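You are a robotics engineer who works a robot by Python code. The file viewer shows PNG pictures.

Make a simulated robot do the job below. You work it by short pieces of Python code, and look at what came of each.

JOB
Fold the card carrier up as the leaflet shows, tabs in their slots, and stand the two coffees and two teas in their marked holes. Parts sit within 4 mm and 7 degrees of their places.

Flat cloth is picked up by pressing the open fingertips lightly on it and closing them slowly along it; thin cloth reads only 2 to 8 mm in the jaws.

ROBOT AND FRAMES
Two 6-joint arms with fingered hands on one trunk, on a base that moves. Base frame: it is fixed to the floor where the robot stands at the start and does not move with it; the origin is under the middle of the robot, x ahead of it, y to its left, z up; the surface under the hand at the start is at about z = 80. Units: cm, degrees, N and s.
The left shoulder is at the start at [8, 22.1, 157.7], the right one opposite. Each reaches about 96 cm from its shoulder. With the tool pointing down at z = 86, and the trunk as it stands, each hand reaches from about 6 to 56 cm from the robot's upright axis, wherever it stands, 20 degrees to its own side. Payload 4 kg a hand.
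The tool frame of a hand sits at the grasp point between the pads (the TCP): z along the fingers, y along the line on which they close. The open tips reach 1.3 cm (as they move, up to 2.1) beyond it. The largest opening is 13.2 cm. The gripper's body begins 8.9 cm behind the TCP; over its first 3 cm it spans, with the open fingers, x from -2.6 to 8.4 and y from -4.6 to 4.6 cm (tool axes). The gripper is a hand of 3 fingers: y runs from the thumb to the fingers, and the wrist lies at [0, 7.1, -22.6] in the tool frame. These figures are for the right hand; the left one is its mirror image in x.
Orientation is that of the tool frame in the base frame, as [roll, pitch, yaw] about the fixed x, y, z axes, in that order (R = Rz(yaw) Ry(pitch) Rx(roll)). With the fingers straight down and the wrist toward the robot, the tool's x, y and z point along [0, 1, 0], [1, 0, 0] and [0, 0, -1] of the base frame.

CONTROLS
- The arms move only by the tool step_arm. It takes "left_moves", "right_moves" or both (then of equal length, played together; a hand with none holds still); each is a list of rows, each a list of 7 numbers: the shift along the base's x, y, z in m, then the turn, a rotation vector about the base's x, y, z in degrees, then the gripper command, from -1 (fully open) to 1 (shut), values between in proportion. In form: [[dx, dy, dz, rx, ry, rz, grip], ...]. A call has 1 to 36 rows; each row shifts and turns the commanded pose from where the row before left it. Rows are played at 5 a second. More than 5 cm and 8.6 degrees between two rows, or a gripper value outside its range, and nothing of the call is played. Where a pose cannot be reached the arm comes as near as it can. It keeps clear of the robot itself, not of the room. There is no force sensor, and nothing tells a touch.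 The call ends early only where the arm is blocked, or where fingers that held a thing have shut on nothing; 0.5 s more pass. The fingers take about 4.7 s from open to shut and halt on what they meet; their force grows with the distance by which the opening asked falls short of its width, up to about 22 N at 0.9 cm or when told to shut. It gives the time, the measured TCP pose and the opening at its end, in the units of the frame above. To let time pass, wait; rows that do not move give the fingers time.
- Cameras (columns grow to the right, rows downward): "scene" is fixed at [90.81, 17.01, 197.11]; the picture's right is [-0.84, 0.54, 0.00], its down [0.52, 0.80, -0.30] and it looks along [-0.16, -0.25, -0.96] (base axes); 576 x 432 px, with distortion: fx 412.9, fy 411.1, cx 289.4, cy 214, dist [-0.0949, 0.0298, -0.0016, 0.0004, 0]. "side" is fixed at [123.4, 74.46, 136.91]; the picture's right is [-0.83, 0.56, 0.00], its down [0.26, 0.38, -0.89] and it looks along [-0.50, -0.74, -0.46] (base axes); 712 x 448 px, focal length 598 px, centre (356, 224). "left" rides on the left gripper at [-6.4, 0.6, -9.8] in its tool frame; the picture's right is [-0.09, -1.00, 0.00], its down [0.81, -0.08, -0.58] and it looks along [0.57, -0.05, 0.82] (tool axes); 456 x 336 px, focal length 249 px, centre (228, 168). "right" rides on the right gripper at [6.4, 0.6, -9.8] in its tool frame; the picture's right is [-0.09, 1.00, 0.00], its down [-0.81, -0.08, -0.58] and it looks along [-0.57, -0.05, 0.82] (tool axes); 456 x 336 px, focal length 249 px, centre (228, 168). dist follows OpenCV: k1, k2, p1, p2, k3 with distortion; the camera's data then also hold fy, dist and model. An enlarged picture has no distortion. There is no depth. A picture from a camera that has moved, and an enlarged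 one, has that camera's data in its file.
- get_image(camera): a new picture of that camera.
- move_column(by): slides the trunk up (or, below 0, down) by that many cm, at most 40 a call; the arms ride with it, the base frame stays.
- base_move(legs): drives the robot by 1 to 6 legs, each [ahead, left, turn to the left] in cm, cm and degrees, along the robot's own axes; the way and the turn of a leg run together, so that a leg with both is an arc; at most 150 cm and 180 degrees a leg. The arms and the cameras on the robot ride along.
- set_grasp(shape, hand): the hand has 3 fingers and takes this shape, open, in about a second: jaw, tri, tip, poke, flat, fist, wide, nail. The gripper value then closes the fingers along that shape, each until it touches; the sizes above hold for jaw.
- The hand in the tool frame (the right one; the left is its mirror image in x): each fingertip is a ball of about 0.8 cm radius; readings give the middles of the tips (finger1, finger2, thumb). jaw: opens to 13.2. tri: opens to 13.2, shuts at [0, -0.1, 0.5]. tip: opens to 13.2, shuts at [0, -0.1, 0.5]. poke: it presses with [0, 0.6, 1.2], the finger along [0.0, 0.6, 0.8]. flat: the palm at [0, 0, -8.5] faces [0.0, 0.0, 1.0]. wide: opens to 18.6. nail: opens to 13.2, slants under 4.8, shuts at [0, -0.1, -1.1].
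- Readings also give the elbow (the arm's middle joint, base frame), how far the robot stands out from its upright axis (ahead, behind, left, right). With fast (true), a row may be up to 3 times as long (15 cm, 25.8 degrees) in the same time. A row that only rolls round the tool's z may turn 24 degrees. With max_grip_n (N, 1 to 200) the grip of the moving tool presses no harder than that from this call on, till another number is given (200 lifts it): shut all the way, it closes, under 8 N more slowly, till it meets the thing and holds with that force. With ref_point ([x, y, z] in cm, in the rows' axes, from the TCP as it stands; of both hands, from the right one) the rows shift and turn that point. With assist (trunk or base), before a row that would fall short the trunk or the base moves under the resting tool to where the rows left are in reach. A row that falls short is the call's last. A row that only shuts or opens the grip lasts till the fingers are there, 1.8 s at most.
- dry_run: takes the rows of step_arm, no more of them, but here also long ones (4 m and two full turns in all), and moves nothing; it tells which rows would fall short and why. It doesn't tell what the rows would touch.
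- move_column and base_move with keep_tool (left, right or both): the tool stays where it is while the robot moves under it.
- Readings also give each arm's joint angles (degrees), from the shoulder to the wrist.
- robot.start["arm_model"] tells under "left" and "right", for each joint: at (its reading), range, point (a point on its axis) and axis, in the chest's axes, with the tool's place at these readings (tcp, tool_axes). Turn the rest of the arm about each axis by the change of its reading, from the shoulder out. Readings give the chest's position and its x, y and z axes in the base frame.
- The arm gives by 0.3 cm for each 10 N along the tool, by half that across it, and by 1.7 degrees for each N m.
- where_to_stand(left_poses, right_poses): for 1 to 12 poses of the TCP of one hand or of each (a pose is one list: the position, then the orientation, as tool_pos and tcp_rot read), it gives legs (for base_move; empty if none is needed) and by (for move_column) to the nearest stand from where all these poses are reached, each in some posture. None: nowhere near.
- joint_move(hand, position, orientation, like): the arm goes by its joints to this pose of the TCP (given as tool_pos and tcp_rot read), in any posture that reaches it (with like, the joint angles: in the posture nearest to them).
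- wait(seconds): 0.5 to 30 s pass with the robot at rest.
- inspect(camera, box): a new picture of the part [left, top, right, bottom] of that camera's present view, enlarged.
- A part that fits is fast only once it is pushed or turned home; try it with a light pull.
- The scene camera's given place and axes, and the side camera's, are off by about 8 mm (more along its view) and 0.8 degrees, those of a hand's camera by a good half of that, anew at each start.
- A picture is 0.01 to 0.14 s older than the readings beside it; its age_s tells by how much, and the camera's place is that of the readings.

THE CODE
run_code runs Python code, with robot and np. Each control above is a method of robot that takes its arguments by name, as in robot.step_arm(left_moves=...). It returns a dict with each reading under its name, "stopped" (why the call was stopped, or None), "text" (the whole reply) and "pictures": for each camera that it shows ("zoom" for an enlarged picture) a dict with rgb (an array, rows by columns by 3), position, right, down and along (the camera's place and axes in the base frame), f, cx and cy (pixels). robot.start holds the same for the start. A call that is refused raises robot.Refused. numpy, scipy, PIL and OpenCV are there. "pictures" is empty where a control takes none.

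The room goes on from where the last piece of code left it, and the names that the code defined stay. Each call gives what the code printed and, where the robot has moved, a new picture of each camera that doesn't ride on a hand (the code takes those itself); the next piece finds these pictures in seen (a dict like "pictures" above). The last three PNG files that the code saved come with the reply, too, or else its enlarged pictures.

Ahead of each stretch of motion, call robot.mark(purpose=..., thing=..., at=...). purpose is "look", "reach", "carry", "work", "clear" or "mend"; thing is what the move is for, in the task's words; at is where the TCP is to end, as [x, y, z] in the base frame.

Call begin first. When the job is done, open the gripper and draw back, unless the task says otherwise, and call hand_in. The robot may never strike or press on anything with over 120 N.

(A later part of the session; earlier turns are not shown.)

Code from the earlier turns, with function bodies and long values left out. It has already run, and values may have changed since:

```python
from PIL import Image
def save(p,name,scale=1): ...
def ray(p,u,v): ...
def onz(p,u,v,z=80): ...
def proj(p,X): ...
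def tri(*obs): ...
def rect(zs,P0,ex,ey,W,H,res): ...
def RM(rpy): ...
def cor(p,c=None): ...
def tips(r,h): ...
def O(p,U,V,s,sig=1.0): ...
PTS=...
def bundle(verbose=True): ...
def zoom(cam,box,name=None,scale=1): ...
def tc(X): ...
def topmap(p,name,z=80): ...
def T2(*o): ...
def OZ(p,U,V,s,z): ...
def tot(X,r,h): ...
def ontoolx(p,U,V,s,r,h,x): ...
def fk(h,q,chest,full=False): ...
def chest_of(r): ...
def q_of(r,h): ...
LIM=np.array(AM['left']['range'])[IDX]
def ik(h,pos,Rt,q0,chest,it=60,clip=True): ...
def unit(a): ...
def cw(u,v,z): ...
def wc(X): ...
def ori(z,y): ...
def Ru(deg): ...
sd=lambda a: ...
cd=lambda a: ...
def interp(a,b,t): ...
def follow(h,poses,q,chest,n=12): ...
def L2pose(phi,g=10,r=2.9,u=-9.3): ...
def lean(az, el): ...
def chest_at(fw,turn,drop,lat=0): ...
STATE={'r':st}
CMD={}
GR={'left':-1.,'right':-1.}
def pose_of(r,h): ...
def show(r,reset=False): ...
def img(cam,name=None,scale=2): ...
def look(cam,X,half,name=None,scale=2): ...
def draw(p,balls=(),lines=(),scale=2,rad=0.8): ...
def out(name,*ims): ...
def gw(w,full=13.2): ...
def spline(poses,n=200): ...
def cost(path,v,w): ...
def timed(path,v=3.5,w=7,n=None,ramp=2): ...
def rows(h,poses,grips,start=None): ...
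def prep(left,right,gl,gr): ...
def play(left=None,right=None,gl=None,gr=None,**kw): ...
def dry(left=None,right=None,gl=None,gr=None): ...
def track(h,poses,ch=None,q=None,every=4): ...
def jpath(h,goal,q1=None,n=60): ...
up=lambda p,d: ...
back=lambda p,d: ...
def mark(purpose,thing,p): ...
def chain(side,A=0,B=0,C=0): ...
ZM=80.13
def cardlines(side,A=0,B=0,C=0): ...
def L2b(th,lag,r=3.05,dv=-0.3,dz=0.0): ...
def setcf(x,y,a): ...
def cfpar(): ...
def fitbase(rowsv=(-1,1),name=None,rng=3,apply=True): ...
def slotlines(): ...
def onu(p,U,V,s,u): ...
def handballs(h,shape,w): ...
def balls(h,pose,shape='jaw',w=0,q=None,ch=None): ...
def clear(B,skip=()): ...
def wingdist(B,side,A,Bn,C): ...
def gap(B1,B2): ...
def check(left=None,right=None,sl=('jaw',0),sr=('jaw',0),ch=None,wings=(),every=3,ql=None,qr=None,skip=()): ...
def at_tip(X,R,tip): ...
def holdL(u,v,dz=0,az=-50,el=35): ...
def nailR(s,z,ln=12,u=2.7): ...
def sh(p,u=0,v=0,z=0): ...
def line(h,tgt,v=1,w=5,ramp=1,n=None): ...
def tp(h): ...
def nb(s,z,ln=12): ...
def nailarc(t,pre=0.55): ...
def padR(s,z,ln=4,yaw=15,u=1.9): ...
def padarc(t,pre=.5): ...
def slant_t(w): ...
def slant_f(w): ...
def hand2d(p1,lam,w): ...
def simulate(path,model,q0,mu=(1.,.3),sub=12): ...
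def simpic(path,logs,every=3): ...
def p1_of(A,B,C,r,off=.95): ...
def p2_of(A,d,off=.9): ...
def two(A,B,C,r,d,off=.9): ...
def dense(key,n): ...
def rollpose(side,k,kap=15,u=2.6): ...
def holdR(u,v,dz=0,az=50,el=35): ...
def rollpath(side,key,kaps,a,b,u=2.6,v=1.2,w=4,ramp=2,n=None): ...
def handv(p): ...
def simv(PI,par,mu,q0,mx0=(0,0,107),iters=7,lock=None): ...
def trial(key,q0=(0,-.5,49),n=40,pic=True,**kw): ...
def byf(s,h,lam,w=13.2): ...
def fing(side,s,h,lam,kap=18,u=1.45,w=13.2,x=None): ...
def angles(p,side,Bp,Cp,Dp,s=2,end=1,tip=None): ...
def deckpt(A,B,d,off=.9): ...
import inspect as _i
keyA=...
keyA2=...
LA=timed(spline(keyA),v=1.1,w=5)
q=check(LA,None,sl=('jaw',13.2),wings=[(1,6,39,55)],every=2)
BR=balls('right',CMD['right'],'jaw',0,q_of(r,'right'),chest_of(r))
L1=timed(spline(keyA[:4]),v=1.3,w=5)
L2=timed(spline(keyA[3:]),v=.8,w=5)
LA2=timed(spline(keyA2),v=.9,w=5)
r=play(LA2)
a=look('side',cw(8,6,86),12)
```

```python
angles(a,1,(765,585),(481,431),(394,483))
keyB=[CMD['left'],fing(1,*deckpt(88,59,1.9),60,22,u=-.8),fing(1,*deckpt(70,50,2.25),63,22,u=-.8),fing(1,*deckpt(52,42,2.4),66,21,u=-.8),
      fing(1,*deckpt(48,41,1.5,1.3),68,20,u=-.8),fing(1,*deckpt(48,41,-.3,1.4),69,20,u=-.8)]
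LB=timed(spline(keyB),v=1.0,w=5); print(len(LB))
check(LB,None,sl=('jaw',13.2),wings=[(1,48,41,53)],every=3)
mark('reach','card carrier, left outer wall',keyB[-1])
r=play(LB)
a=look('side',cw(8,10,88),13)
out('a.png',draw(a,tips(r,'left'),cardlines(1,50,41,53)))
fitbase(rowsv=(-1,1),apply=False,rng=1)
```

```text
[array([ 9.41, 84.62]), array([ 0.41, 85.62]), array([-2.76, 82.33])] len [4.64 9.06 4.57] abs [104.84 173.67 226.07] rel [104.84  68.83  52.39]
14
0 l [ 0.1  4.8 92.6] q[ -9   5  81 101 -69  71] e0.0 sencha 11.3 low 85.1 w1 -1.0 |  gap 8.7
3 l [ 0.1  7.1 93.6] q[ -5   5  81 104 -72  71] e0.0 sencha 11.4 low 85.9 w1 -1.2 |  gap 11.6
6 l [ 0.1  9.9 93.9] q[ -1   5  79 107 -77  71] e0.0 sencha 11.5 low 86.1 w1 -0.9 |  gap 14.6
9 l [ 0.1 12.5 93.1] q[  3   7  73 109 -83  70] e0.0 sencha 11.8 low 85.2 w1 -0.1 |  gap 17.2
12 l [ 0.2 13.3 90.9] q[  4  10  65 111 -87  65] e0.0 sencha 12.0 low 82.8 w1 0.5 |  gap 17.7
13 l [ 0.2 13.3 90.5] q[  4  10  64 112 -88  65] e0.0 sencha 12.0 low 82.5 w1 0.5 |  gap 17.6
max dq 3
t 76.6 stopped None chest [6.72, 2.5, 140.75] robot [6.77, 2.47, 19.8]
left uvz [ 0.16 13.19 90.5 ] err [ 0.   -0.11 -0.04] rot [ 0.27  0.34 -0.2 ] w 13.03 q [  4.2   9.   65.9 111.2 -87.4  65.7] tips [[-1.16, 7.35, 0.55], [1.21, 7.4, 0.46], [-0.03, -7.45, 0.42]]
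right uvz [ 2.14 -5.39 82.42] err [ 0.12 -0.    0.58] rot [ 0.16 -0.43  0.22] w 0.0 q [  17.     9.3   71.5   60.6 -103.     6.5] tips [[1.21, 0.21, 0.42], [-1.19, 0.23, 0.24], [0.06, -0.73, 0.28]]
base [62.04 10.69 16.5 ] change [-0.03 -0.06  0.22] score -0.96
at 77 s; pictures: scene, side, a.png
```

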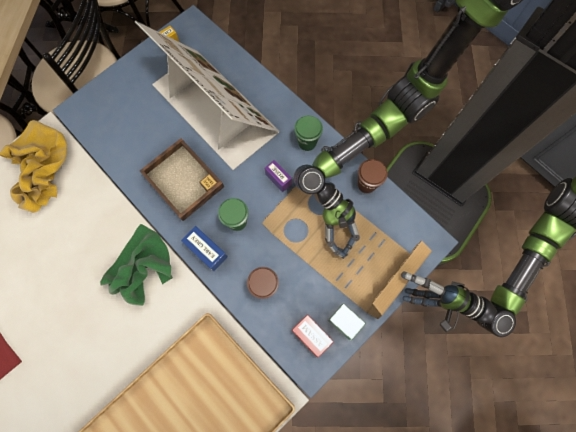

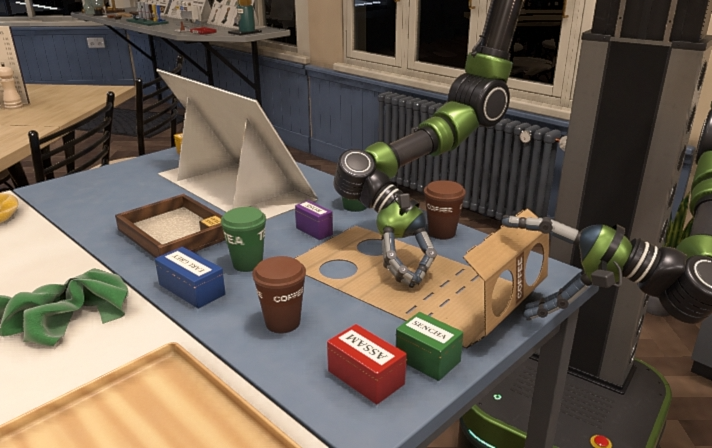

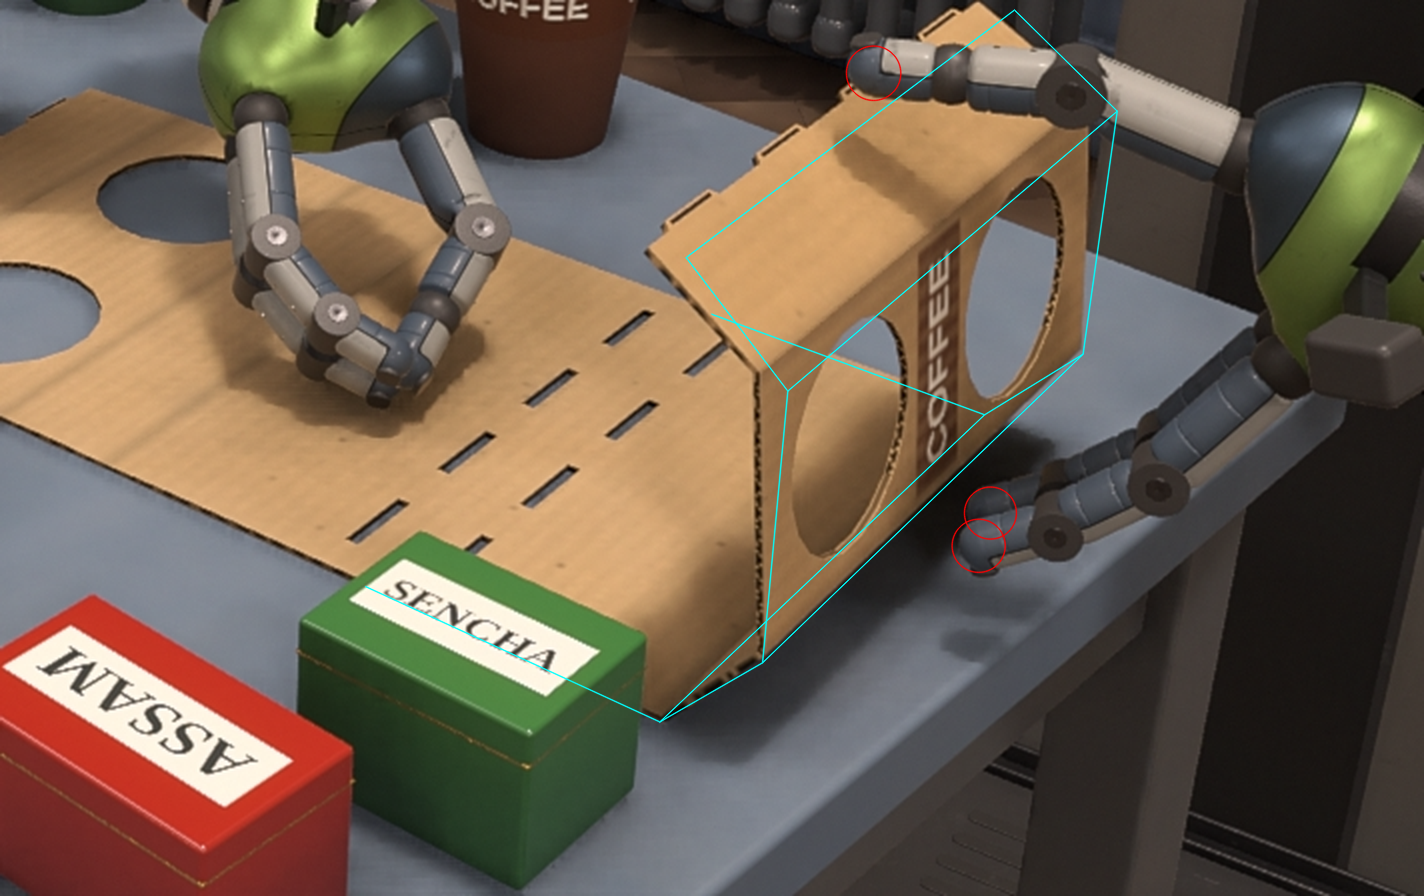

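```python
rest=angles(a,1,(760,657),(757,373),(647,252))
def across(seq,r0=2.9,d0=3.0,C0=53,kC=.007):
    K=[];r,d=r0,d0; info=[]
    for i,(A,B,C) in enumerate(seq):
        for it in range(5):
            sq=.04*max(0,kC*(C-C0))/(r/100)
            a_=p1_of(A,B,C,r,.95-sq/2); b_=p2_of(A,d,.9-sq/2); e=b_-a_; lam=np.degrees(np.arctan2(-e[1],e[0]))
            if i==0: lam0=lam; f0=A+B+C; A0=A
            r=r0-.8*np.radians((A+B+C-f0)-(lam0-lam)); d=d0+.8*np.radians((lam0-lam)-(A-A0))
        K.append([*a_,lam,np.linalg.norm(e)-1.7]); info.append((r,d,sq))
    return np.array(K),np.array(info)
seq=[(53,48,54),(57,69,66),(63,80,80),(71,87,89),(78,90,91),(83,90,91),(87,90,91),(90,90,90)]
K,info=across(seq)
print(np.c_[K,info]); print([chain(1,*s)[-1].round(2) for s in seq])
kaps=[20,19,18,16,15,15,15,15]
ql=q_of(r,'left')
for k,kp,s in zip(K,kaps,seq):
    P=rollpose(1,k,kp,0); ql,e=ik('left',*P,ql,chest_of(r)); B=balls('left',P,'jaw',k[3],ql,chest_of(r)); d=wingdist(B,1,*s)
    print(s,ql.round(0),round(e,2),np.sort(d)[:7],np.argsort(d)[:7],'gap',round(gap(B,BR),1),min(clear(B).values()).round(1))
print(handballs('left','jaw',9.0)[:40].round(1).tolist())
```

```text
[array([13.54, 83.87]), array([12.53, 92.91]), array([ 8.63, 95.09])] len [4.76 9.1  4.47] abs [ 51.8   96.41 150.74] rel [51.8  44.62 54.32]
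[[ 9.48 14.67 74.15 11.62  2.9   3.    0.01]
 [ 5.01 11.52 48.69 10.55  2.74  3.3   0.13]
 [ 3.12  8.44 30.35  9.57  2.56  3.47  0.3 ]
 [ 2.15  5.86 14.71  8.92  2.45  3.58  0.41]
 [ 1.6   4.23  4.56  8.76  2.42  3.62  0.44]
 [ 1.26  3.43 -0.44  8.76  2.42  3.62  0.44]
 [ 1.04  2.77 -4.44  8.76  2.42  3.62  0.44]
 [ 0.86  2.27 -7.41  8.81  2.43  3.62  0.43]]
[array([ 7.36, 14.62]), array([ 3.17, 10.22]), array([2.04, 6.33]), array([1.91, 3.4 ]), array([1.86, 1.76]), array([1.74, 0.99]), array([1.69, 0.37]), array([ 1.6, -0.1])]
Traceback (most recent call last):
  File "code65", line 19, in <module>
    print(s,ql.round(0),round(e,2),np.sort(d)[:7],np.argsort(d)[:7],'gap',round(gap(B,BR),1),min(clear(B).values()).round(1))
                                                                                                 ~~~~~^^^
  File "code31", line 33, in clear
    e1=P['TR']-P['TL']; e2=P['lb3']-P['TL']; X=B[:,:3]-P['TL']; N=np.outer(np.clip(X@e1/(e1@e1),0,1),e1)+np.outer(np.clip(X@e2/(e2@e2),0,1),e2)
       ~^^^^^^
TypeError: tuple indices must be integers or slices, not str
at 77 s; pictures: none, as the robot has not moved
```

```python
import linecache,re
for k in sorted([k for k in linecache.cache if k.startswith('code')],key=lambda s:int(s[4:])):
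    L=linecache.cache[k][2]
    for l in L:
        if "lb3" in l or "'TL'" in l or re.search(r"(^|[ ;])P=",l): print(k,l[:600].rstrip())
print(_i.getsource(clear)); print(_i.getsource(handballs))
import types
used=set()
for n,f in list(globals().items()):
    if isinstance(f,types.FunctionType) and f.__code__.co_filename.startswith('code'):
        def nm(c):
            s=set(c.co_names)
            for x in c.co_consts:
                if isinstance(x,types.CodeType): s|=nm(x)
            return s
        used|={x for x in nm(f.__code__) if x in globals() and not isinstance(globals()[x],(types.ModuleType,type))}
print(sorted(used))
```

```text
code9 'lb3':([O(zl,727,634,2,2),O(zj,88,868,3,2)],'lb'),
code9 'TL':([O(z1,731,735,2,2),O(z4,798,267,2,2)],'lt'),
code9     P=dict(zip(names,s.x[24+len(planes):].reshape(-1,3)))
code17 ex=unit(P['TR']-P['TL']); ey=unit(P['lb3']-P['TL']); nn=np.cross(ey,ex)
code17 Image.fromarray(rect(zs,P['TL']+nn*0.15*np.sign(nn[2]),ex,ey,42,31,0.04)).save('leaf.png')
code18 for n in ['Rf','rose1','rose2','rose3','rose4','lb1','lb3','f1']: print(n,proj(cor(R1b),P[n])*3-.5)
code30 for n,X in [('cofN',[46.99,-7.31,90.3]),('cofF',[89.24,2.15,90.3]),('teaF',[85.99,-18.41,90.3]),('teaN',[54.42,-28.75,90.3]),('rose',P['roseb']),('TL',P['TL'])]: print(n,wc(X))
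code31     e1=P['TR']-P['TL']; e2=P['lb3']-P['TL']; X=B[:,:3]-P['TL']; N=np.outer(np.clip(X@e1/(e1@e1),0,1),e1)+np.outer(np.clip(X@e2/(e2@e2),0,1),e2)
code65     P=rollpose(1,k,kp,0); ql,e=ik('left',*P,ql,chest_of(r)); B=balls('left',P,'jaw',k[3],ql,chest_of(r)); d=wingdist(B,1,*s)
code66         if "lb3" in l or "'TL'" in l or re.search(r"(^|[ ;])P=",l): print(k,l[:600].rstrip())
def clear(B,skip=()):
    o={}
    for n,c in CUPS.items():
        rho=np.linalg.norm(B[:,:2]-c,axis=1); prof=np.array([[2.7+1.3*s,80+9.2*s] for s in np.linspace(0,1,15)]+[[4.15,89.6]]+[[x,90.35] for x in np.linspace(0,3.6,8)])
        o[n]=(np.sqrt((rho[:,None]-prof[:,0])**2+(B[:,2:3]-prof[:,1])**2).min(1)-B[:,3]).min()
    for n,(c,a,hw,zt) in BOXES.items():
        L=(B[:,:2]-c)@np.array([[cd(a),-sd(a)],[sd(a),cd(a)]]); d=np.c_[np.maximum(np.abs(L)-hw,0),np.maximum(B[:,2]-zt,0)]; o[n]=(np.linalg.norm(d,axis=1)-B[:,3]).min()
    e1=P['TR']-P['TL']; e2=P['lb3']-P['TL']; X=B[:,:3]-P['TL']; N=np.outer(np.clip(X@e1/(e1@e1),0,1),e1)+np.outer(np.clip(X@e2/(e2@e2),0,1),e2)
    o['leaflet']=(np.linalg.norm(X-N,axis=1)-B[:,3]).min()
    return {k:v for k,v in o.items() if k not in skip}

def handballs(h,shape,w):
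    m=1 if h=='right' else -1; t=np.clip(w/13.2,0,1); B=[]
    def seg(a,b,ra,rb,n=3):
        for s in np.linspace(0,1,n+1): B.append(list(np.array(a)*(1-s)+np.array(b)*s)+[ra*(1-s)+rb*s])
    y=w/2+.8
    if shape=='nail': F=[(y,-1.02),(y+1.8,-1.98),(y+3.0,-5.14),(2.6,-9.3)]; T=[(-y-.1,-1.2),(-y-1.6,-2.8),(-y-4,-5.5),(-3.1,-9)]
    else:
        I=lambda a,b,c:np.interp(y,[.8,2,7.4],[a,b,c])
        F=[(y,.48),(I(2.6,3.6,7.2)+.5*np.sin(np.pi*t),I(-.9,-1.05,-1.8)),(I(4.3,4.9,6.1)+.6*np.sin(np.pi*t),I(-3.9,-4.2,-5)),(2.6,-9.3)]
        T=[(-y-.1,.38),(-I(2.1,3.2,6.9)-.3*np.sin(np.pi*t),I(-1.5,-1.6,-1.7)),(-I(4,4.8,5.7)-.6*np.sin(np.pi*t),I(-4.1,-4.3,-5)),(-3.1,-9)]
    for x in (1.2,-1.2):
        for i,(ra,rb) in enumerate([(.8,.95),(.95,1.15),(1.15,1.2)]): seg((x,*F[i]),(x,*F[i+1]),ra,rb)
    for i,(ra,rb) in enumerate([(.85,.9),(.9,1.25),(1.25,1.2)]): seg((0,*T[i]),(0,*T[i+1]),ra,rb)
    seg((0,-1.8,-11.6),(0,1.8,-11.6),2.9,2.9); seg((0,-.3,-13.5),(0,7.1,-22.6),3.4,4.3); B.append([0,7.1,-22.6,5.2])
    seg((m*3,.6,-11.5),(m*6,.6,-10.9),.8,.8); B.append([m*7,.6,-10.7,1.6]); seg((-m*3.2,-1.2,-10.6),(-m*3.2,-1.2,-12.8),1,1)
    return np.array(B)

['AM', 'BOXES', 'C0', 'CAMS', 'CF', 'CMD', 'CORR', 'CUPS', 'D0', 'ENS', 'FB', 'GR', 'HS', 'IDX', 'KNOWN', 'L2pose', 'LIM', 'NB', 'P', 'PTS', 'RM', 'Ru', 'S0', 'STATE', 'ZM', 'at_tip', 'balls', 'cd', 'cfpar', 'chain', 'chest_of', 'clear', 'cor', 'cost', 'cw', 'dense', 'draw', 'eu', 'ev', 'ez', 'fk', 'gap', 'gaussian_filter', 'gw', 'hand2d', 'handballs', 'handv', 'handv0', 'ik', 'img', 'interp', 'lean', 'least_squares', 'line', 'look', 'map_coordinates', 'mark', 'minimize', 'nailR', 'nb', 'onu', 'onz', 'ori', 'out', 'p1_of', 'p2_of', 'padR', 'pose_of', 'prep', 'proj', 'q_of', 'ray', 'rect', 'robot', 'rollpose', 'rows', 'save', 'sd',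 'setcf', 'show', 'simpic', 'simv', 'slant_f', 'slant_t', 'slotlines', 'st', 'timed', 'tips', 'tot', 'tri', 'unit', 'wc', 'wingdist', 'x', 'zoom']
at 77 s; pictures: none, as the robot has not moved
```

```python
P={n:tri(*[(cor(o[0]),o[1],o[2]) for o in PTS[n][0]])[0] for n in PTS}
print(P['TL'],wc(P['TL']))
ql=q_of(r,'left')
for k,kp,s in zip(K,kaps,seq):
    po=rollpose(1,k,kp,0); ql,e=ik('left',*po,ql,chest_of(r)); B=balls('left',po,'jaw',k[3],ql,chest_of(r)); d=wingdist(B,1,*s)
    print(s,ql.round(0),round(e,2),np.sort(d)[:7],np.argsort(d)[:7],'gap',round(gap(B,BR),1),min(clear(B).values()).round(1))
print(LIM)
```

```text
[ 74.67 -33.87 106.55] [ -0.41 -46.36 106.55]
(53, 48, 54) [  2.  13.  52. 117. -91.  57.] 0.0 [-0.34 -0.03  0.09  0.16  0.31  0.51  0.58] [ 0 24  1 12 25  2 13] gap 15.8 11.7
(57, 69, 66) [ -4.   7.  76.  92. -76.  70.] 0.0 [-0.23 -0.1  -0.02  0.07  0.2   0.28  0.37] [ 0 24 12  1 25 13  2] gap 11.1 11.7
(63, 80, 80) [-10.   7.  84.  71. -70.  82.] 0.0 [-0.2  -0.18 -0.16  0.04  0.06  0.09  0.29] [ 0 24 12  1 25 13 26] gap 8.0 11.6
(71, 87, 89) [-17.   9.  87.  51. -70.  93.] 0.0 [-0.25 -0.24 -0.2  -0.05 -0.04  0.01  0.14] [12 24  0 25 13  1 26] gap 6.0 11.6
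(78, 90, 91) [-22.  12.  86.  39. -71.  99.] 0.01 [-0.28 -0.25 -0.2  -0.09 -0.07 -0.01  0.1 ] [12 24  0 13 25  1 26] gap 5.0 11.5
(83, 90, 91) [-24.  13.  85.  33. -72. 102.] 0.0 [-0.28 -0.25 -0.2  -0.09 -0.07 -0.01  0.1 ] [12 24  0 13 25  1 26] gap 4.5 11.5
(87, 90, 91) [-27.  14.  83.  29. -72. 104.] 0.0 [-0.28 -0.25 -0.2  -0.09 -0.07 -0.01  0.1 ] [12 24  0 13 25  1 26] gap 4.0 11.5
(90, 90, 90) [-28.  15.  82.  26. -72. 106.] 0.0 [-0.27 -0.24 -0.19 -0.08 -0.06 -0.    0.12] [12 24  0 13 25  1 26] gap 3.6 11.5
[[-107.  107.]
 [ -66.  124.]
 [   2.  147.]
 [-164.  164.]
 [-115.  115.]
 [-172.  172.]]
at 77 s; pictures: none, as the robot has not moved
```

```python
kaps=[13,13,13,13,13,13,13,13]
K0=K.copy(); K0[0,:2]+=0.2*np.array([sd(74),cd(74)]); K0[1,:2]+=0.1*np.array([sd(49),cd(49)])
tg=rollpose(1,K0[0],kaps[0],0)
LC=timed(spline([CMD['left'],fing(1,*p2_of(52,4.2,1.3),71.5,16.5,u=-1.0,w=12.7),tg]),v=.8,w=4); n=len(LC)
G=[gw(w_) for w_ in 13.2+(K0[0,3]-13.2)*np.linspace(0,1,n+1)[1:]**1.3]
check(LC,None,sl=('jaw',[(1-g)*6.6 for g in G]),wings=[(1,*rest)],every=1)
mark('reach','card carrier, left wing',tg)
r=play(LC,gl=G)
LD,G=rollpath(1,K0,kaps,0,2,u=0,v=1.0,w=4.5); print(len(LD))
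mark('work','card carrier, left wing',rollpose(1,K0[-1],kaps[-1],0))
r=play(LD,gl=G)
a=look('side',cw(8,7,86),11)
out('a.png',draw(a,tips(r,'left'),cardlines(1,*seq[2])))
c=img('right'); out('b.png',draw(c,tips(r,'left'),slotlines()))
```

```text
0 l [ 0.1 13.2 90.4] q[  4  11  62 112 -89  65] e0.0 sencha 11.9 low 82.4 w1 0.6 |  gap 17.6
1 l [ 0.1 12.9 90. ] q[  4  12  59 112 -90  64] e0.0 sencha 11.9 low 82.2 w1 0.4 |  gap 17.4
2 l [-0.  12.6 89.5] q[  4  14  55 113 -93  63] e0.0 sencha 11.8 low 81.7 w1 0.3 |  gap 17.2
3 l [-0.1 12.2 89. ] q[  3  16  50 114 -95  62] e0.0 sencha 11.7 low 81.4 w1 0.1 |  gap 16.6
4 l [-0.1 12.  88.7] q[  3  18  46 114 -96  60] e0.0 sencha 11.7 low 81.2 w1 -0.2 |  gap 16.3
5 l [-0.1 11.9 88.5] q[  3  19  44 114 -97  60] e0.0 sencha 11.7 low 81.1 w1 -0.5 |  gap 16.1
max dq 5
t 78.4 stopped None chest [6.72, 2.51, 140.75] robot [6.77, 2.47, 19.8]
left uvz [-0.15 11.89 88.36] err [-0.06  0.03 -0.14] rot [ 0.3   0.19 -0.18] w 12.27 q [  3.   17.   47.5 113.8 -96.5  61.2] tips [[-1.23, 6.45, 0.75], [1.14, 6.62, 0.73], [0.01, -6.55, 0.58]]
right uvz [ 2.13 -5.38 82.42] err [0.12 0.01 0.58] rot [ 0.16 -0.43  0.22] w 0.0 q [  17.1    9.3   71.6   60.6 -103.     6.5] tips [[1.21, 0.21, 0.42], [-1.19, 0.23, 0.24], [0.06, -0.73, 0.28]]
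12
t 81.5 stopped None chest [6.75, 2.34, 140.72] robot [6.77, 2.47, 19.8]
left uvz [-0.13  8.09 86.09] err [-0.05 -0.13  0.07] rot [-0.06  0.49 -0.03] w 10.28 q [ -9.5   9.1  82.6  70.2 -75.1  85.6] tips [[-1.26, 5.62, 0.63], [1.24, 5.64, 0.58], [-0.03, -5.94, 0.45]]
right uvz [ 2.15 -5.39 82.41] err [ 0.13 -0.01  0.57] rot [ 0.28 -0.6   0.34] w 0.0 q [  17.     9.4   71.5   60.6 -103.     6.5] tips [[1.21, 0.21, 0.42], [-1.26, 0.07, 0.28], [0.06, -0.73, 0.28]]
at 82 s; pictures: scene, side, a.png, b.png
```

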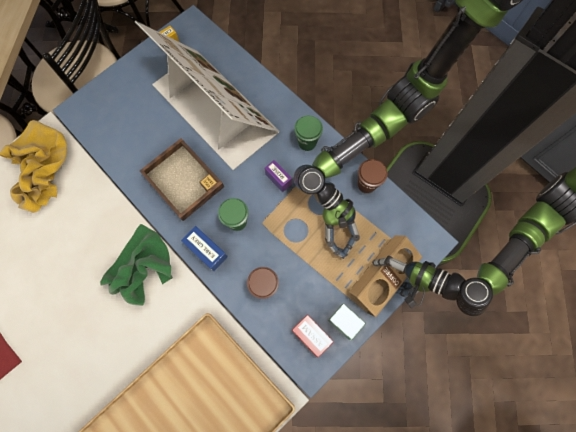

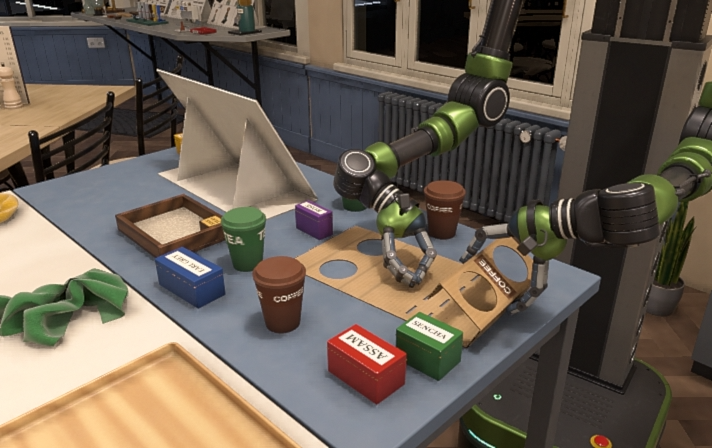

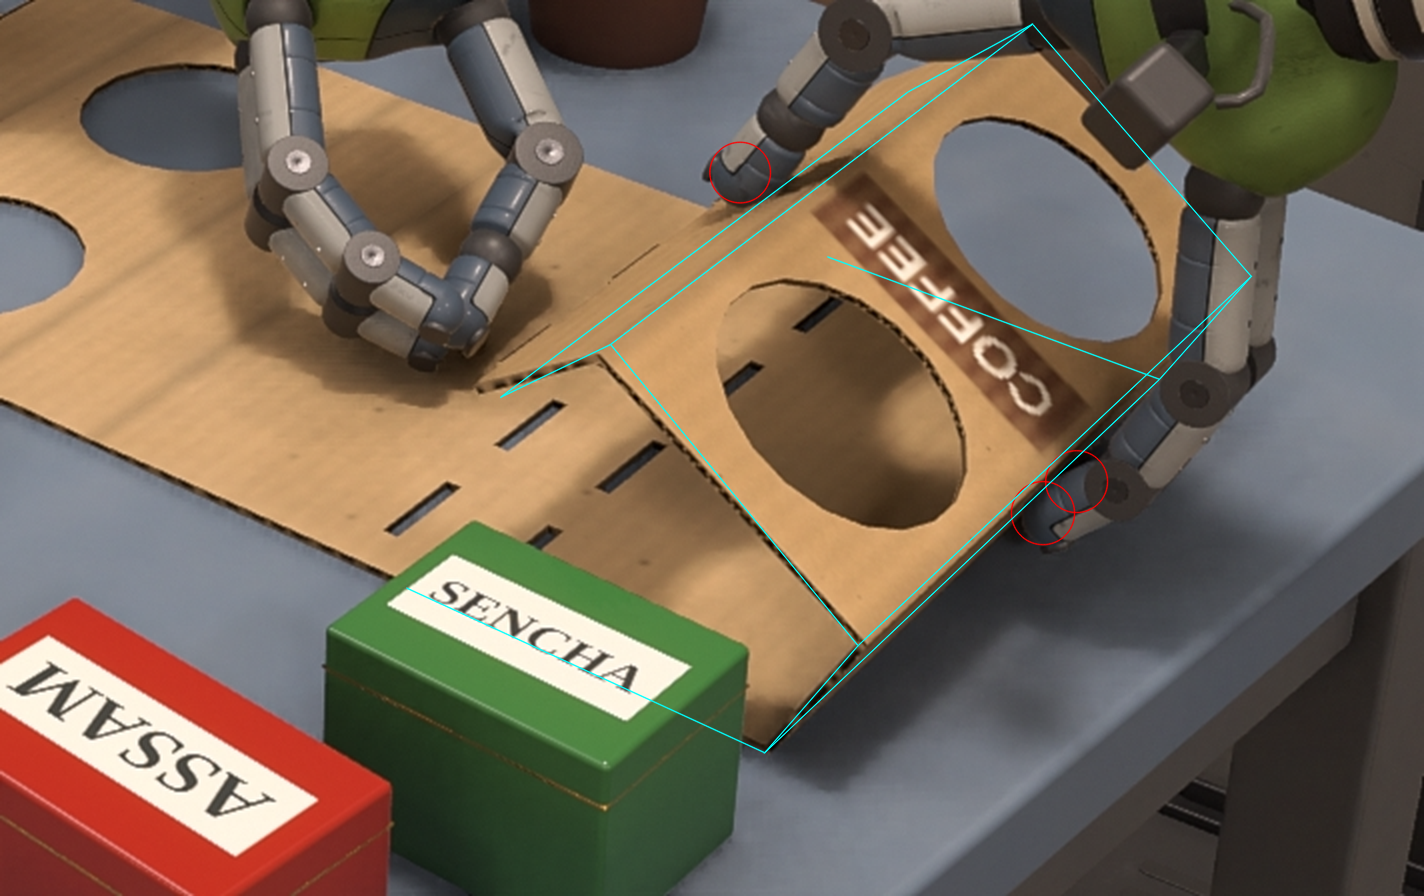

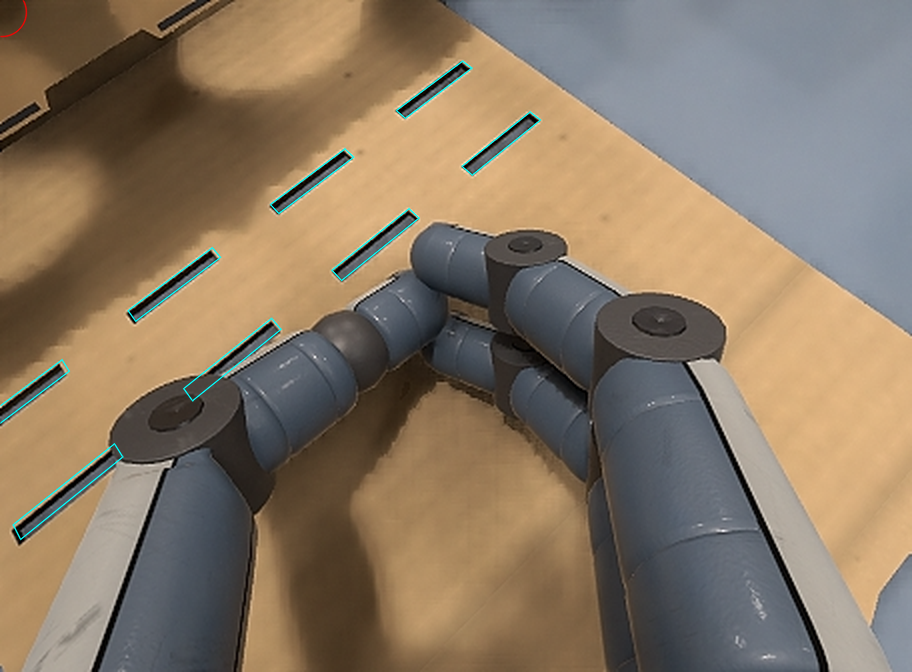

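```python
T=tips(r,'left'); print(wc(T))
q=angles(a,1,(860,652),(600,360),(478,388),tip=T[2])
def wallc(T,A,side=1):
    o=[]
    for t in wc(T[:2]):
        e=np.array([side*t[1]-10.6,t[2]-ZM]); o.append((round(e@[cd(A),sd(A)],2),round(e@[sd(A),-cd(A)],2)))
    return o
print(wallc(T,q[0]))
```

```text
[[ 1.21 12.76 82.95]
 [-1.24 12.52 82.52]
 [ 0.02  2.74 88.72]]
[array([12.82, 84.15]), array([ 5.3 , 89.18]), array([ 1.6 , 86.65])] len [4.59 9.04 4.48] abs [ 61.13 146.23 214.34] rel [61.13 85.1  68.11]
r 2.37 off 1.07
  mu 0 B/C 2.42 A/C 0.64;  mu 0.1 B/C 2.77 A/C 1.09;  mu 0.2 B/C 3.12 A/C 1.53;  mu 0.3 B/C 3.48 A/C 1.97;  mu 0.4 B/C 3.83 A/C 2.41;  mu 0.5 B/C 4.18 A/C 2.86;[(np.float64(3.51), np.float64(0.53)), (np.float64(3.02), np.float64(0.53))]
at 82 s; pictures: none, as the robot has not moved
```

```python
seq2=[(61.5,84.5,68.5),(68,87,82),(75,89,90),(80,90,91),(85,90,91),(90,90,90)]
K2,info=across(seq2,r0=2.4,d0=3.25); print(np.c_[K2,info]); print(K0[2]); print([chain(1,*s)[-1].round(2) for s in seq2])
a2=look('side',cw(10.8,7,85),5.5); out('a.png',draw(a2,(),cardlines(1,61.5,84.5,68.5)))
c=img('left'); out('b.png',draw(c,T,cardlines(1,61.5,84.5,68.5)+slotlines()))
```

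```text
[[ 2.92  8.51 31.28  9.94  2.4   3.25  0.18]
 [ 2.35  6.71 21.1   9.19  2.23  3.3   0.36]
 [ 1.9   5.18 11.78  8.71  2.12  3.33  0.49]
 [ 1.53  4.22  5.74  8.64  2.11  3.35  0.5 ]
 [ 1.2   3.41  0.74  8.64  2.11  3.35  0.5 ]
 [ 0.89  2.58 -4.25  8.69  2.12  3.35  0.49]]
[ 3.12  8.44 30.35  9.57]
[array([1.43, 6.44]), array([1.59, 4.14]), array([1.84, 2.41]), array([1.8 , 1.45]), array([1.71, 0.68]), array([ 1.6, -0.1])]
at 82 s; pictures: a.png, b.png
```

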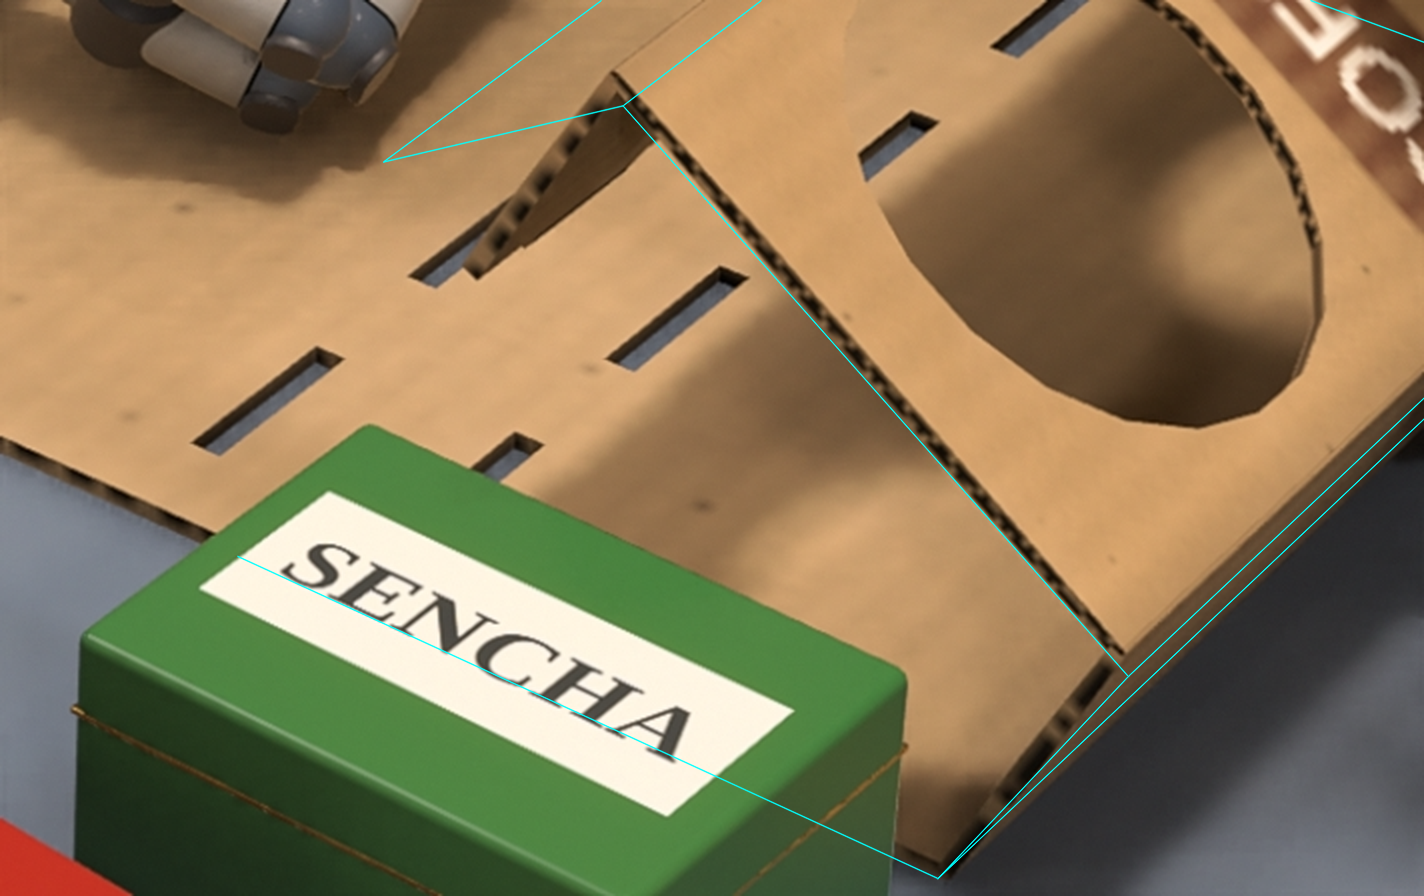

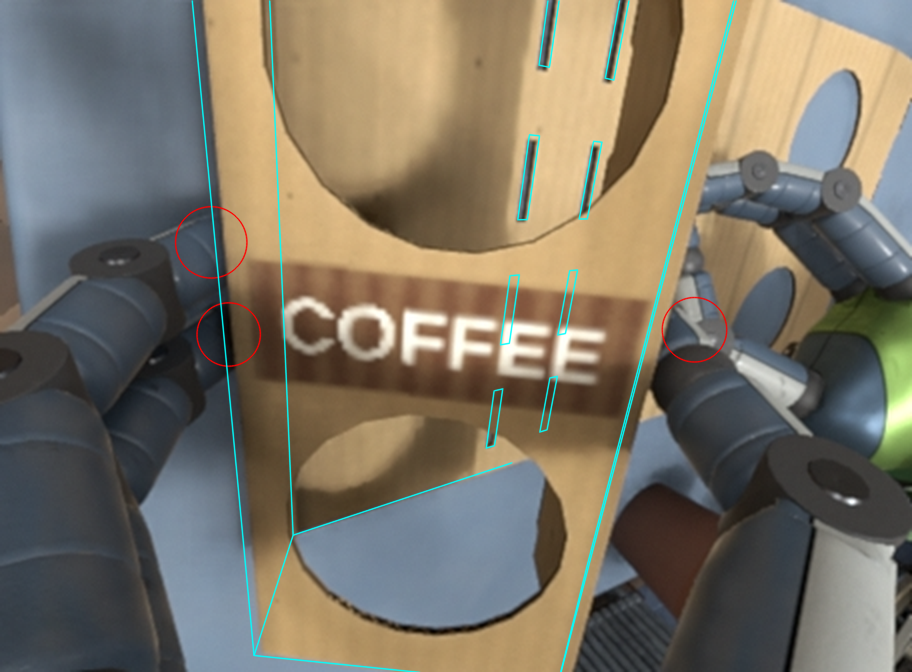

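```python
def now():
    r_=robot.get_image(camera='side'); 
    if 'left_gripper_width' in r_: show(r_)
    else: print(r_.keys())
    return r_
r=now()
T=tips(r,'left'); print(wc(T))
q=angles(a2,1,(1114,655),(616,80),(474,274),tip=T[2]); print(wallc(T,q[0]))
a=look('side',cw(8,7,86),11)
out('a.png',draw(a,T,cardlines(1,*q)))
```

```text
dict_keys(['stopped', 'text', 'taken', 'pictures'])
Traceback (most recent call last):
  File "code72", line 7, in <module>
    T=tips(r,'left'); print(wc(T))
  File "code9", line 18, in tips
    return np.array(r[h+'_tool_pos'])+np.array(r[h+'_fingertips'])@RM(r[h+'_tcp_rot']).T
                    ~^^^^^^^^^^^^^^^
KeyError: 'left_tool_pos'
at 82 s; pictures: none, as the robot has not moved
```

```python
def now():
    r_=robot.wait(seconds=0.5); show(r_); return r_
r=now()
T=tips(r,'left'); print(wc(T))
q=angles(a2,1,(1114,655),(616,80),(474,274),tip=T[2]); print(wallc(T,q[0]))
a=look('side',cw(8,7,86),11)
out('a.png',draw(a,T,cardlines(1,*q)))
```

```text
t 82.8 stopped None chest [6.76, 2.34, 140.72] robot [6.77, 2.47, 19.8]
left uvz [-0.14  8.06 86.09] err [-0.06 -0.16  0.07] rot [-0.25  0.47 -0.17] w 9.43 q [ -9.5   9.1  82.6  70.3 -75.2  85.5] tips [[-1.19, 5.53, 0.5], [1.24, 5.5, 0.47], [0.01, -5.69, 0.41]]
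right uvz [ 2.14 -5.39 82.41] err [ 0.12 -0.    0.57] rot [ 0.28 -0.6   0.24] w 0.0 q [  17.     9.3   71.6   60.6 -103.     6.5] tips [[1.21, 0.21, 0.42], [-1.26, 0.07, 0.28], [0.06, -0.73, 0.28]]
[[ 1.12 12.7  83.08]
 [-1.26 12.42 82.67]
 [-0.05  2.95 88.64]]
[array([12.64, 84.46]), array([ 5.27, 89.6 ]), array([ 3.12, 85.64])] len [4.79 8.99 4.5 ] abs [ 64.8  145.1  241.57] rel [64.8  80.29 96.48]
r 1.95 off 1.58
  mu 0 B/C 0.48 A/C -1.93;  mu 0.1 B/C 0.94 A/C -1.46;  mu 0.2 B/C 1.40 A/C -0.98;  mu 0.3 B/C 1.86 A/C -0.51;  mu 0.4 B/C 2.32 A/C -0.04;  mu 0.5 B/C 2.77 A/C 0.43;[(np.float64(3.56), np.float64(0.65)), (np.float64(3.07), np.float64(0.57))]
at 83 s; pictures: scene, side, a.png
```

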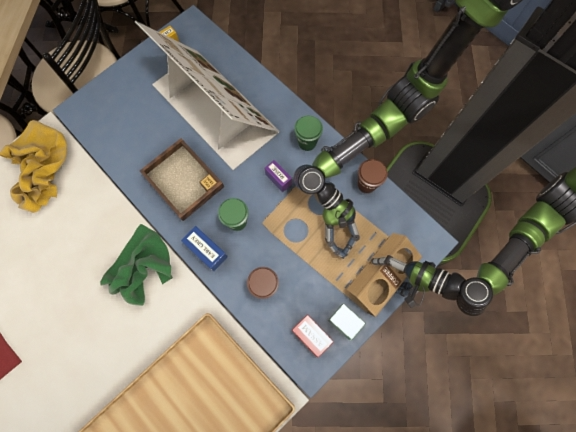

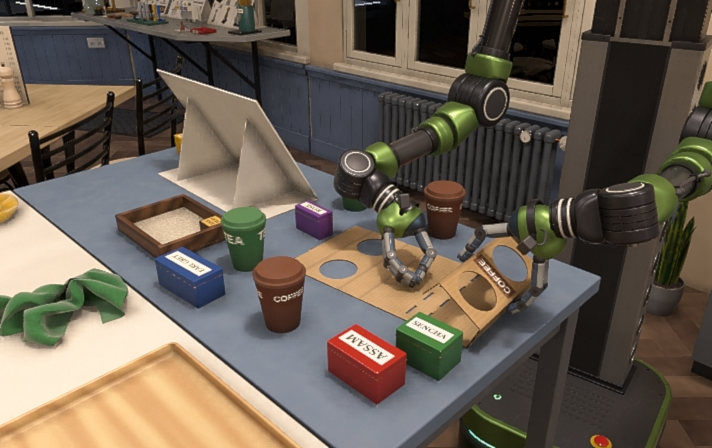

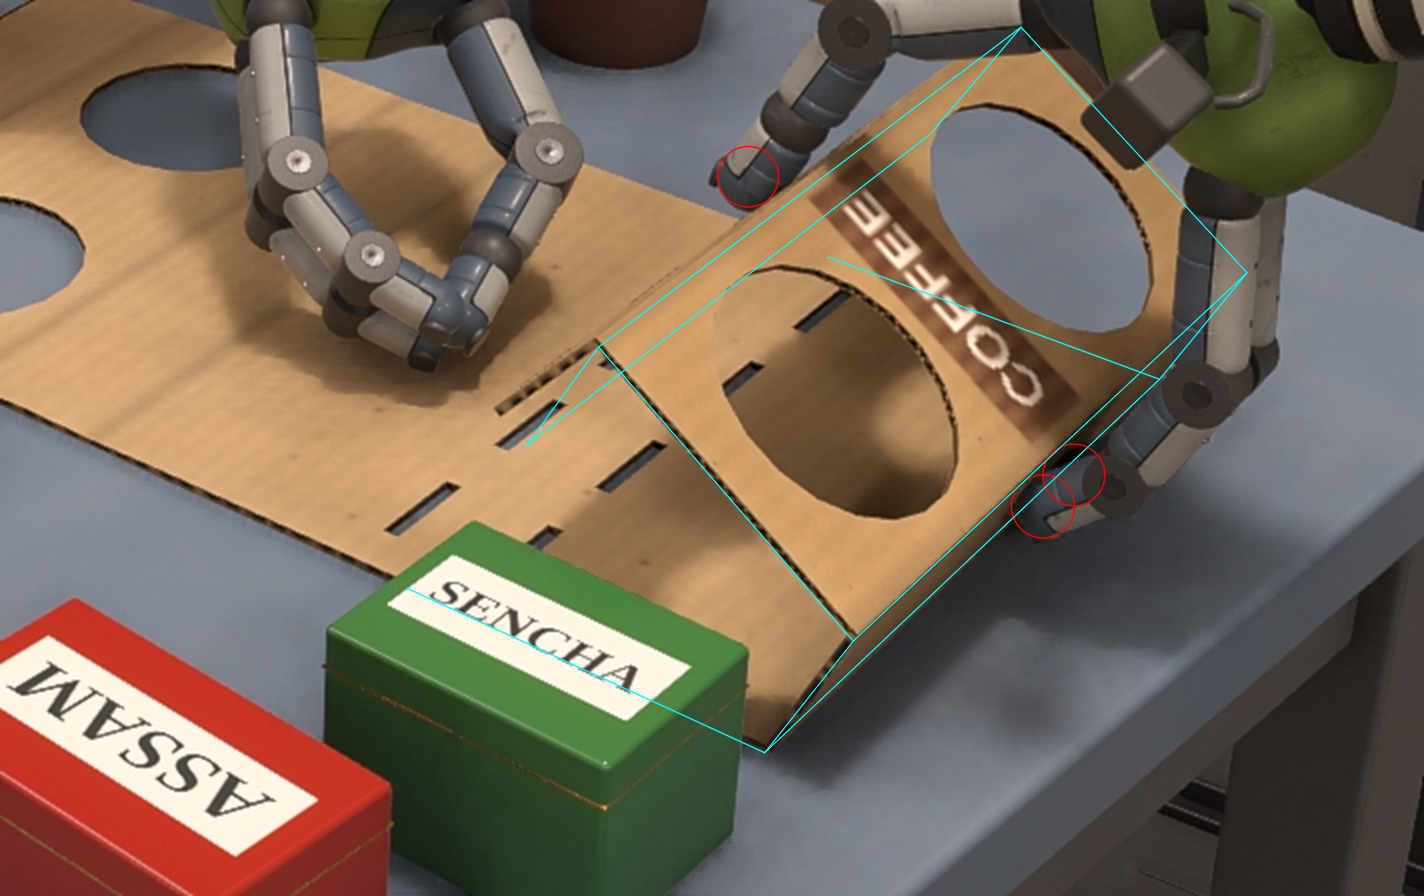

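```python
import time
ims=[]
for i in range(4):
    p=look('side',cw(8,4,87),4.5); ims.append(p['rgb']); time.sleep(.1)
Image.fromarray(np.vstack([np.hstack(ims[:2]),np.hstack(ims[2:])])).save('a.png')
q=angles(a,1,(850,636),(598,343),(498,412),tip=T[2]); print(wallc(T,q[0])); print(r['text'])
```

```text
[array([12.52, 84.47]), array([ 5.21, 89.62]), array([ 2.22, 86.19])] len [4.75 8.94 4.55] abs [ 66.13 144.83 228.85] rel [66.13 78.7  84.02]
r 2.22 off 1.06
  mu 0 B/C 1.42 A/C -0.60;  mu 0.1 B/C 1.82 A/C -0.13;  mu 0.2 B/C 2.23 A/C 0.33;  mu 0.3 B/C 2.63 A/C 0.80;  mu 0.4 B/C 3.03 A/C 1.26;  mu 0.5 B/C 3.43 A/C 1.73;[(np.float64(3.54), np.float64(0.73)), (np.float64(3.05), np.float64(0.64))]
clock: 82.8
left_tool_pos: [59.67, 18.44, 86.09]
left_tcp_rot: [-148.8, 10.7, -157.2]
left_gripper_width: 9.43
left_shape: jaw
left_fingertips: [[-1.19, 5.53, 0.5], [1.24, 5.5, 0.47], [0.01, -5.69, 0.41]]
left_joint angles: [-9.5, 9.1, 0.0, 82.6, 70.3, -75.2, 85.5]
left_elbow: [16.04, 27.36, 104.19]
right_tool_pos: [65.63, 6.17, 82.41]
right_tcp_rot: [179.5, -55.6, 67.1]
right_gripper_width: 0.0
right_shape: jaw
right_fingertips: [[1.21, 0.21, 0.42], [-1.26, 0.07, 0.28], [0.06, -0.73, 0.28]]
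right_joint angles: [17.0, 9.3, 0.0, 71.6, 60.6, -103.0, 6.5]
right_elbow: [31.61, -15.23, 104.6]
trunk travel left (down, up): [-66.0, 18.0]
robot x, y, heading: [6.77, 2.47, 19.8]
stands out: [61.9, 29.0, 30.3, 40.4]
chest position: [6.76, 2.34, 140.72]
chest axes: [[0.9413, 0.3377, -0.0014], [-0.3377, 0.9413, 0.0002], [0.0014, 0.0003, 1.0]]
at 83 s; pictures: a.png
```

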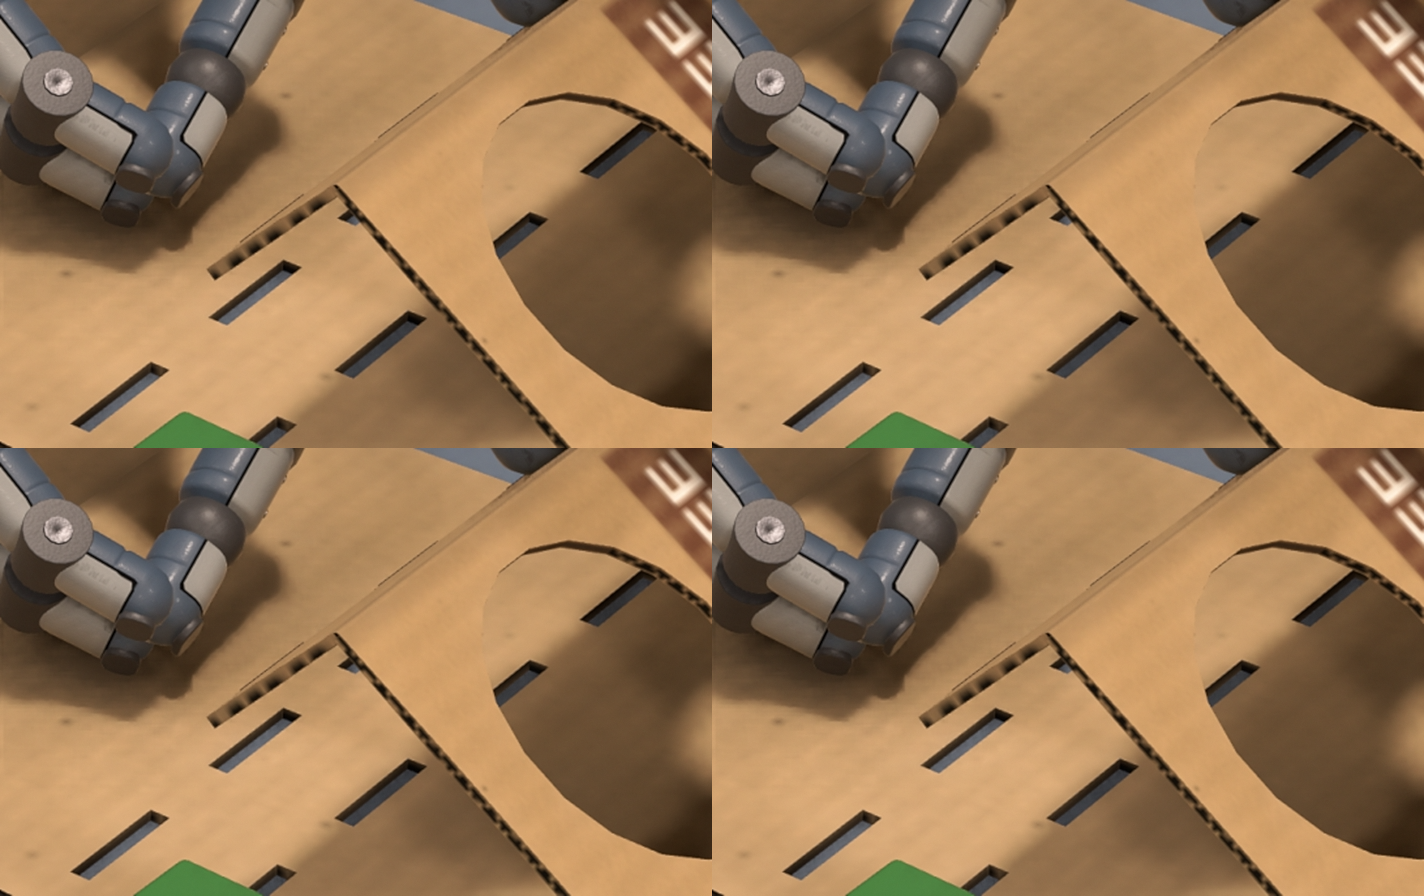

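```python
def across(seq,r0=2.9,d0=3.0,o1=.9,o2=.93):
    K=[];r,d=r0,d0; info=[]
    for i,(A,B,C) in enumerate(seq):
        for it in range(5):
            a_=p1_of(A,B,C,r,o1); b_=p2_of(A,d,o2); e=b_-a_; lam=np.degrees(np.arctan2(-e[1],e[0]))
            if i==0: lam0=lam; f0=A+B+C; A0=A
            r=r0-.8*np.radians((A+B+C-f0)-(lam0-lam)); d=d0+.8*np.radians((lam0-lam)-(A-A0))
        K.append([*a_,lam,np.linalg.norm(e)-1.7]); info.append((r,d))
    return np.array(K),np.array(info)
seq2=[(66,78.8,84),(73,86,89),(81,89.5,90),(86,89.5,90),(90,90,90)]
K2,info=across(seq2,2.17,3.42); print(np.c_[K2,info]); print(K0[2]); print([chain(1,*s)[-1].round(2) for s in seq2])
dw=K0[2,3]-K2[0,3]; K2[:,3]+=dw; K2[0]=K0[2]
LD,G=rollpath(1,K2,[13]*5,0,2,u=0,v=.8,w=4); G=[gw(K2[2,3])]*len(LD); G[0]=GR['left']; print(len(LD),K2[2,3])
r=play(LD,gl=G)
T=tips(r,'left')
a=look('side',cw(9,5,84),8)
out('a.png',draw(a,T,cardlines(1,*seq2[2])))
c=img('right'); out('b.png',draw(c,T,slotlines()+cardlines(1,*seq2[2])))
```

```text
[[ 3.05  8.44 30.19  9.63  2.17  3.42]
 [ 1.95  6.11 15.91  9.29  2.1   3.52]
 [ 1.23  4.22  4.41  9.18  2.09  3.57]
 [ 0.89  3.38 -0.59  9.18  2.09  3.57]
 [ 0.7   2.61 -5.09  9.17  2.09  3.58]]
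[ 3.12  8.44 30.35  9.57]
[array([2.  , 5.87]), array([1.77, 3.27]), array([1.67, 1.39]), array([1.58, 0.61]), array([ 1.6, -0.1])]
9 9.122043256765348
t 85.5 stopped None chest [6.79, 2.35, 140.71] robot [6.77, 2.47, 19.8]
left uvz [-0.23  6.64 84.22] err [-0.15 -0.06 -0.08] rot [0.11 0.26 0.23] w 9.09 q [-22.   12.1  85.9  39.2 -73.4 101.4] tips [[-1.14, 5.39, 0.54], [1.22, 5.36, 0.55], [-0.02, -5.41, 0.49]]
right uvz [ 2.16 -5.39 82.4 ] err [0.15 0.   0.56] rot [ 0.28 -0.6   0.34] w 0.0 q [  17.     9.3   71.6   60.6 -103.     6.5] tips [[1.21, 0.21, 0.42], [-1.26, 0.07, 0.28], [0.06, -0.73, 0.28]]
at 86 s; pictures: scene, side, a.png, b.png
```

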